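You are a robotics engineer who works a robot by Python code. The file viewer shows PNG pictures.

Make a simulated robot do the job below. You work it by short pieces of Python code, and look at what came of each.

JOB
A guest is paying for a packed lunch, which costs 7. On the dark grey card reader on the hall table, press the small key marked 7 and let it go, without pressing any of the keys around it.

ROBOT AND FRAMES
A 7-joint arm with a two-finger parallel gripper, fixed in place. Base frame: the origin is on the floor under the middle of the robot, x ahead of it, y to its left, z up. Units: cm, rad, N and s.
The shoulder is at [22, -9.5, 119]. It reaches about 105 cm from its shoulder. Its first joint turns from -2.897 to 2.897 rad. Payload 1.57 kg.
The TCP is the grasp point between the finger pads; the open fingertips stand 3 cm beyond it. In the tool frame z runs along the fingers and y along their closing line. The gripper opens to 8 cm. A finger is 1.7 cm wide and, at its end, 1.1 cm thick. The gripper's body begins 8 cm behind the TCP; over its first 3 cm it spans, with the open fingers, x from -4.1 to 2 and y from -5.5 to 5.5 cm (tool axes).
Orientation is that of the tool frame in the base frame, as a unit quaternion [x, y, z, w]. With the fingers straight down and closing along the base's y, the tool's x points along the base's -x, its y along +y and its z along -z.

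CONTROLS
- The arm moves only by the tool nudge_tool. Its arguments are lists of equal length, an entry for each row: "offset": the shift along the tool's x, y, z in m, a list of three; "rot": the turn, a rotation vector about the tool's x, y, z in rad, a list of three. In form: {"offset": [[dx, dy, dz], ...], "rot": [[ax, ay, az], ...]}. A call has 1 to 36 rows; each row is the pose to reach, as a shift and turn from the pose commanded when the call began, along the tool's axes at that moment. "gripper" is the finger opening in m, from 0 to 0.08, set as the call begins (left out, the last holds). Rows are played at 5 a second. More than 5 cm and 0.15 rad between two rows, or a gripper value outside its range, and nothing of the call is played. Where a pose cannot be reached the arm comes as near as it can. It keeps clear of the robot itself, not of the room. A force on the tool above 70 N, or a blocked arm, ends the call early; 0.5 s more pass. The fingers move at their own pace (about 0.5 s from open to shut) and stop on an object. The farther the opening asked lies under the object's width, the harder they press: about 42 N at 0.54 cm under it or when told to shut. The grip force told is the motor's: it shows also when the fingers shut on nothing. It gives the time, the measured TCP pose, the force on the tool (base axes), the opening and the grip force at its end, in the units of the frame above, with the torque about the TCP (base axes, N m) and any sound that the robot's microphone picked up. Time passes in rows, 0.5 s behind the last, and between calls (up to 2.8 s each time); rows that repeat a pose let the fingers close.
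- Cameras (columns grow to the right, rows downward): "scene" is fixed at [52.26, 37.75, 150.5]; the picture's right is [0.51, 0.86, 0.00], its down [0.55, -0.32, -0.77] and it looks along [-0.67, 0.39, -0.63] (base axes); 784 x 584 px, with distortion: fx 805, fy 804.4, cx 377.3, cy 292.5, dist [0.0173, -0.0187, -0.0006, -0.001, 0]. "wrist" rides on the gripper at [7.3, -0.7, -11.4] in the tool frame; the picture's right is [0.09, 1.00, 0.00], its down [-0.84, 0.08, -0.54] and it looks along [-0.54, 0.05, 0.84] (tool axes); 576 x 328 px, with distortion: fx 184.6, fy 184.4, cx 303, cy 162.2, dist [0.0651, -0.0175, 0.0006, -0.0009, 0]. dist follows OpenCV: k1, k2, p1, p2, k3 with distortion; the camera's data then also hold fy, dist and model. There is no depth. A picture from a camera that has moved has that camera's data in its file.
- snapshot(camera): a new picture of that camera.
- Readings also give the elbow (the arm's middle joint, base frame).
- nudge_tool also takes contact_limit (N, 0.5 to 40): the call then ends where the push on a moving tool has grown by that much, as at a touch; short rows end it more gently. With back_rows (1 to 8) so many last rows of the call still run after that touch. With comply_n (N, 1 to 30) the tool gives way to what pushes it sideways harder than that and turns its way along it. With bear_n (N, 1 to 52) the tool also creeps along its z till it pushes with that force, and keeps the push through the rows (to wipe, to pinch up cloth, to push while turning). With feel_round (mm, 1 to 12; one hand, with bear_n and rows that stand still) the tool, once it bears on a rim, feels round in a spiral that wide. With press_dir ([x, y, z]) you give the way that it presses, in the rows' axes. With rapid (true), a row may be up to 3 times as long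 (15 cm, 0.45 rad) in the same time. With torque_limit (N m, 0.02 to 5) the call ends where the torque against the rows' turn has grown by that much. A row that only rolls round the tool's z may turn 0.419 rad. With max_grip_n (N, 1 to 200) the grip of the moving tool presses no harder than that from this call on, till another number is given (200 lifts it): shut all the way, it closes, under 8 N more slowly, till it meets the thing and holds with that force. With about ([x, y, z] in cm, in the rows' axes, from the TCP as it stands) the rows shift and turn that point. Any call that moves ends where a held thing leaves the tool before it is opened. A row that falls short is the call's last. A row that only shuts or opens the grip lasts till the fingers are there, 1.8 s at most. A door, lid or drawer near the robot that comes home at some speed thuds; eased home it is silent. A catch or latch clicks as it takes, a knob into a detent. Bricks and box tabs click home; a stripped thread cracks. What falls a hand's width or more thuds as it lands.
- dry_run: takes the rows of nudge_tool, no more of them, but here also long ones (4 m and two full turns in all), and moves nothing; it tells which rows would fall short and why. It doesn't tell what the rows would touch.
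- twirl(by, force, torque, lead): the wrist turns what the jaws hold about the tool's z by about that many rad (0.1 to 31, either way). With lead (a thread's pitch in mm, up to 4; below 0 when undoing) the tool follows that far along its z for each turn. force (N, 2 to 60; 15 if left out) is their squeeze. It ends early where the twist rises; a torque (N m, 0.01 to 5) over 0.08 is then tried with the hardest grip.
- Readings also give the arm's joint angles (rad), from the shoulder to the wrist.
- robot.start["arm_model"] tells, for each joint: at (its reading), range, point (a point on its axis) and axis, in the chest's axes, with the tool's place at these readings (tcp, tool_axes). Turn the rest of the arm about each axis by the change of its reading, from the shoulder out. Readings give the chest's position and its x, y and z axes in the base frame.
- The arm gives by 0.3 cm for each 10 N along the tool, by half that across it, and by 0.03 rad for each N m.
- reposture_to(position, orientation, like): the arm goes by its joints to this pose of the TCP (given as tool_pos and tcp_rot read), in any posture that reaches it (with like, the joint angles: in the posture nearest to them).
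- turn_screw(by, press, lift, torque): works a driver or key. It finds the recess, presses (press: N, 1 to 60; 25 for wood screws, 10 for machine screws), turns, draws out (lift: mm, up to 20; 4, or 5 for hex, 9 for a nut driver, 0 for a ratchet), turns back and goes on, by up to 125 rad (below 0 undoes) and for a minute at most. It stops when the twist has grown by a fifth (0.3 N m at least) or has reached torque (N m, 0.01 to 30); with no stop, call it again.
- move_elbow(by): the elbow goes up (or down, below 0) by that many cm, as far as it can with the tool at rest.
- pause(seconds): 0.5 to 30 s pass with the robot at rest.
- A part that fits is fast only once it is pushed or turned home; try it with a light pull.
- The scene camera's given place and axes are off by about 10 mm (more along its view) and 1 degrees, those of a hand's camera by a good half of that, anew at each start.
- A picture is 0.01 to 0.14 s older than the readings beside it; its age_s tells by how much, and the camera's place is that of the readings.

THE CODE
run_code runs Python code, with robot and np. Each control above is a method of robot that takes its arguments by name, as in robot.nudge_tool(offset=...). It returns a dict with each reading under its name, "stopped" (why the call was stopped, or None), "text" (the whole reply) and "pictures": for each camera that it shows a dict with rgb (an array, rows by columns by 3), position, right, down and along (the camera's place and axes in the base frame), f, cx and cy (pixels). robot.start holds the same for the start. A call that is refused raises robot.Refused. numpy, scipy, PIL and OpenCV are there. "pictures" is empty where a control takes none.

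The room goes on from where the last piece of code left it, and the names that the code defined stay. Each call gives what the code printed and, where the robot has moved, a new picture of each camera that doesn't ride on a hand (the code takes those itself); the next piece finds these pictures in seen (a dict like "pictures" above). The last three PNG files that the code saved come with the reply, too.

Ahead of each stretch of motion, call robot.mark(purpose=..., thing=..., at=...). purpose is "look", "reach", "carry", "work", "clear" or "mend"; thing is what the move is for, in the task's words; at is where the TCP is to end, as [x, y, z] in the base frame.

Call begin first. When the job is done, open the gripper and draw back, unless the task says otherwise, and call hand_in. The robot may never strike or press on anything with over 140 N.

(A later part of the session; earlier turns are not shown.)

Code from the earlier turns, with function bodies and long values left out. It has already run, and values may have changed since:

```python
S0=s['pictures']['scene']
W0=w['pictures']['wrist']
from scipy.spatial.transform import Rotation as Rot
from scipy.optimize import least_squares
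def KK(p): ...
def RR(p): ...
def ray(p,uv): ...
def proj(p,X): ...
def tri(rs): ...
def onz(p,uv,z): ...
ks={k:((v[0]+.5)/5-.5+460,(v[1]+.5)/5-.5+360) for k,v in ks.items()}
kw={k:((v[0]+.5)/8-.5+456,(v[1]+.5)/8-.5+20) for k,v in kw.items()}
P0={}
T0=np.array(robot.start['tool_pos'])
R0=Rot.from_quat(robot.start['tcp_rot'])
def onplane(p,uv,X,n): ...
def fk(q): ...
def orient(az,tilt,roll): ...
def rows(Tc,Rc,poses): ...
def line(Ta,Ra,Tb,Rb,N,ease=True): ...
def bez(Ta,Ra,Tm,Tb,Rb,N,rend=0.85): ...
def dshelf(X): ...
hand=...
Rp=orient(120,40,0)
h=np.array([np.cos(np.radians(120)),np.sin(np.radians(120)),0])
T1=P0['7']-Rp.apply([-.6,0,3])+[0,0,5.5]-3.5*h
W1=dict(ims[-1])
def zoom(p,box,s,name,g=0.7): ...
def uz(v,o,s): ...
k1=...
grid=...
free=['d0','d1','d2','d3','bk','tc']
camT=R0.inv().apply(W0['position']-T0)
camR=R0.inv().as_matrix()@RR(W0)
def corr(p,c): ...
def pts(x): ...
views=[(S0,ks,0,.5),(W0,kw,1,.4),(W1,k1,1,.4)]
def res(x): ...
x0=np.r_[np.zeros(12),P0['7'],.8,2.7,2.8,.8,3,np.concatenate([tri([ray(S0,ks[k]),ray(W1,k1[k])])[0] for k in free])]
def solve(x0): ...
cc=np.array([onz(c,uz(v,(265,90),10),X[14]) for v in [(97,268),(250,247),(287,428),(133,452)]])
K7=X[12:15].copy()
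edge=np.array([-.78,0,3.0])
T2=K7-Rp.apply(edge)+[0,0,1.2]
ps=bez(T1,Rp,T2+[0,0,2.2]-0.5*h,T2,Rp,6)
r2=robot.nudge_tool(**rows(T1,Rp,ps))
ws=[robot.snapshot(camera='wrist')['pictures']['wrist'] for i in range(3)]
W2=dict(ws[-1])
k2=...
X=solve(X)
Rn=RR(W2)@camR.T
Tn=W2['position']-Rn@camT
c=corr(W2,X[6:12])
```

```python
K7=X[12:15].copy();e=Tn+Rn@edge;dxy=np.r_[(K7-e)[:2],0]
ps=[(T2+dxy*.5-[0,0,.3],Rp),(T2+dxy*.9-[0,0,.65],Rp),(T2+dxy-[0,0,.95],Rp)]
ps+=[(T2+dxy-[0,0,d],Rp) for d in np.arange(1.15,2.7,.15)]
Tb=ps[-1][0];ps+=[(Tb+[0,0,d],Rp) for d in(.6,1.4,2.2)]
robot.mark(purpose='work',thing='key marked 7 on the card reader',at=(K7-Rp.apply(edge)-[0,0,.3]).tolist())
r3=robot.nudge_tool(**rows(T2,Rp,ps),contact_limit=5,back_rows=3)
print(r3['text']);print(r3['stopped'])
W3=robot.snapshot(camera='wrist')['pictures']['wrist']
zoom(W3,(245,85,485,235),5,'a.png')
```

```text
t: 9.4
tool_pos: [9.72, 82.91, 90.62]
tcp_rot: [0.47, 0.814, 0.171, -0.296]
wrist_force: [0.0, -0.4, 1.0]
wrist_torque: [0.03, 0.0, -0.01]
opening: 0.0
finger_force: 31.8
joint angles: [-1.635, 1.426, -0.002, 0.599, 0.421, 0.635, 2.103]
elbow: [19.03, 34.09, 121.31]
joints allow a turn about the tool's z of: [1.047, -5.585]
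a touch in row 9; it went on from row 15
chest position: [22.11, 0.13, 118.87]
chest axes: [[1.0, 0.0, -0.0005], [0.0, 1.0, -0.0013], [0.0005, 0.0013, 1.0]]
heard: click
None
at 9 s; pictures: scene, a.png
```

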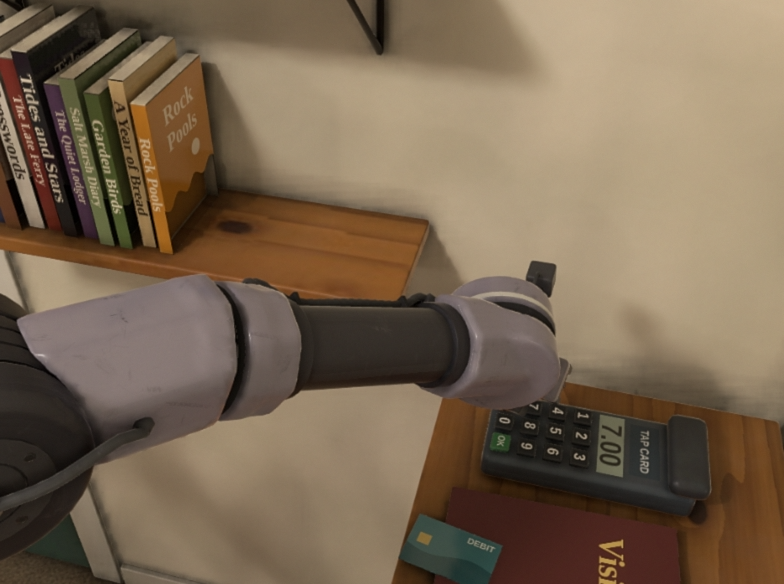

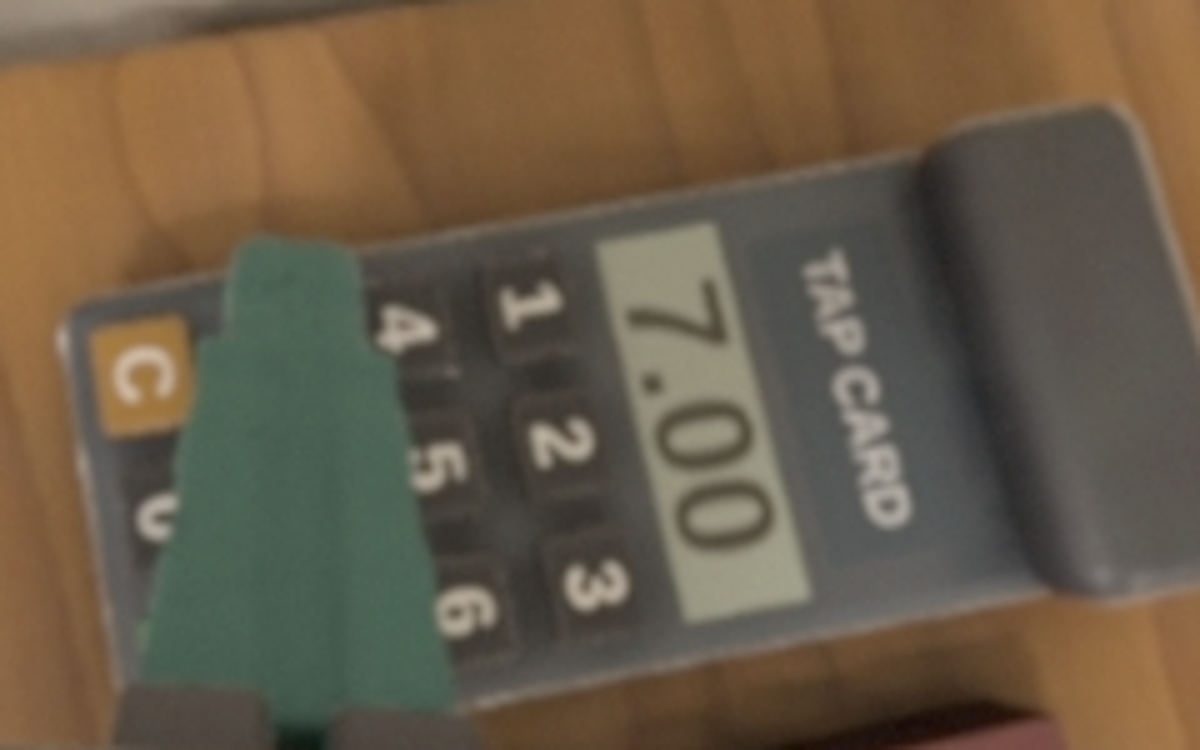

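```python
T3=np.array(r3['tool_pos']);T4=T3+[7,-10,13]
ps=line(T3,Rp,T4,Rp,8)
print(min(dshelf(Tp+R.apply(p))-r for Tp,R in ps for p,r in hand))
robot.mark(purpose='clear',thing='key marked 7 on the card reader',at=T4.tolist())
r4=robot.nudge_tool(**rows(T3,Rp,ps),gripper=0.08)
print(r4['text'])
S4=robot.snapshot(camera='scene')['pictures']['scene']
zoom(S4,(460,360,730,540),4,'a.png')
```

```text
6.356738569244722
t: 11.4
tool_pos: [16.7, 72.74, 103.48]
tcp_rot: [0.47, 0.813, 0.171, -0.297]
wrist_force: [-0.4, 0.4, 0.0]
wrist_torque: [-0.05, 0.01, 0.0]
opening: 7.98
finger_force: 0.1
joint angles: [-1.429, 0.934, 0.199, 1.326, 0.534, 0.415, 1.899]
elbow: [26.33, 27.44, 141.69]
joints allow a turn about the tool's z of: [1.571, -6.109]
chest position: [22.12, 0.1, 118.87]
chest axes: [[1.0, 0.0, -0.0006], [0.0, 1.0, -0.001], [0.0006, 0.001, 1.0]]
at 11 s; pictures: scene, a.png
```

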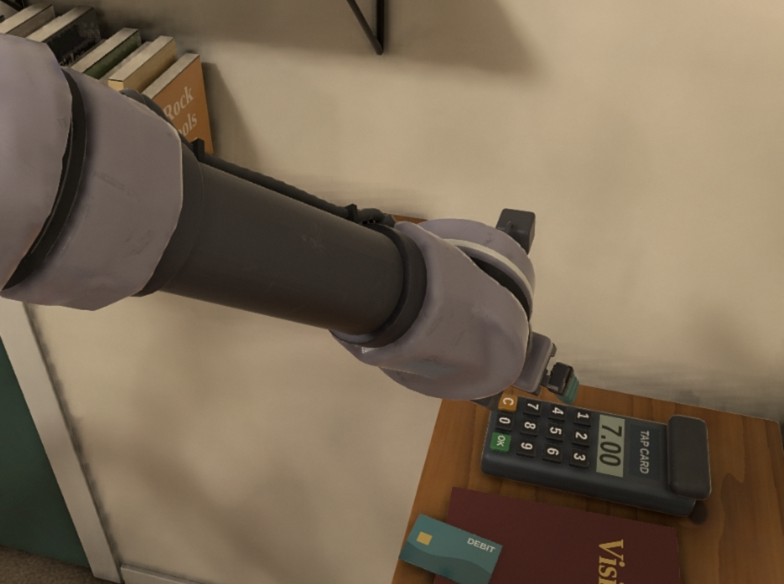

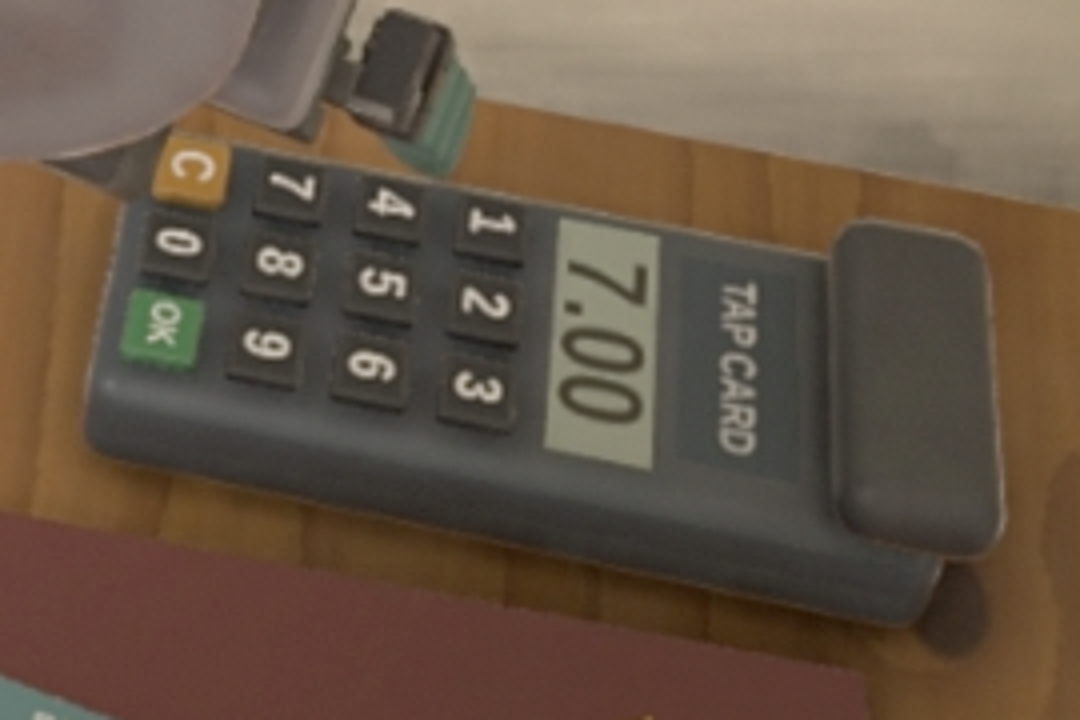

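Request:
hand_in()

```text
Handed in.
```

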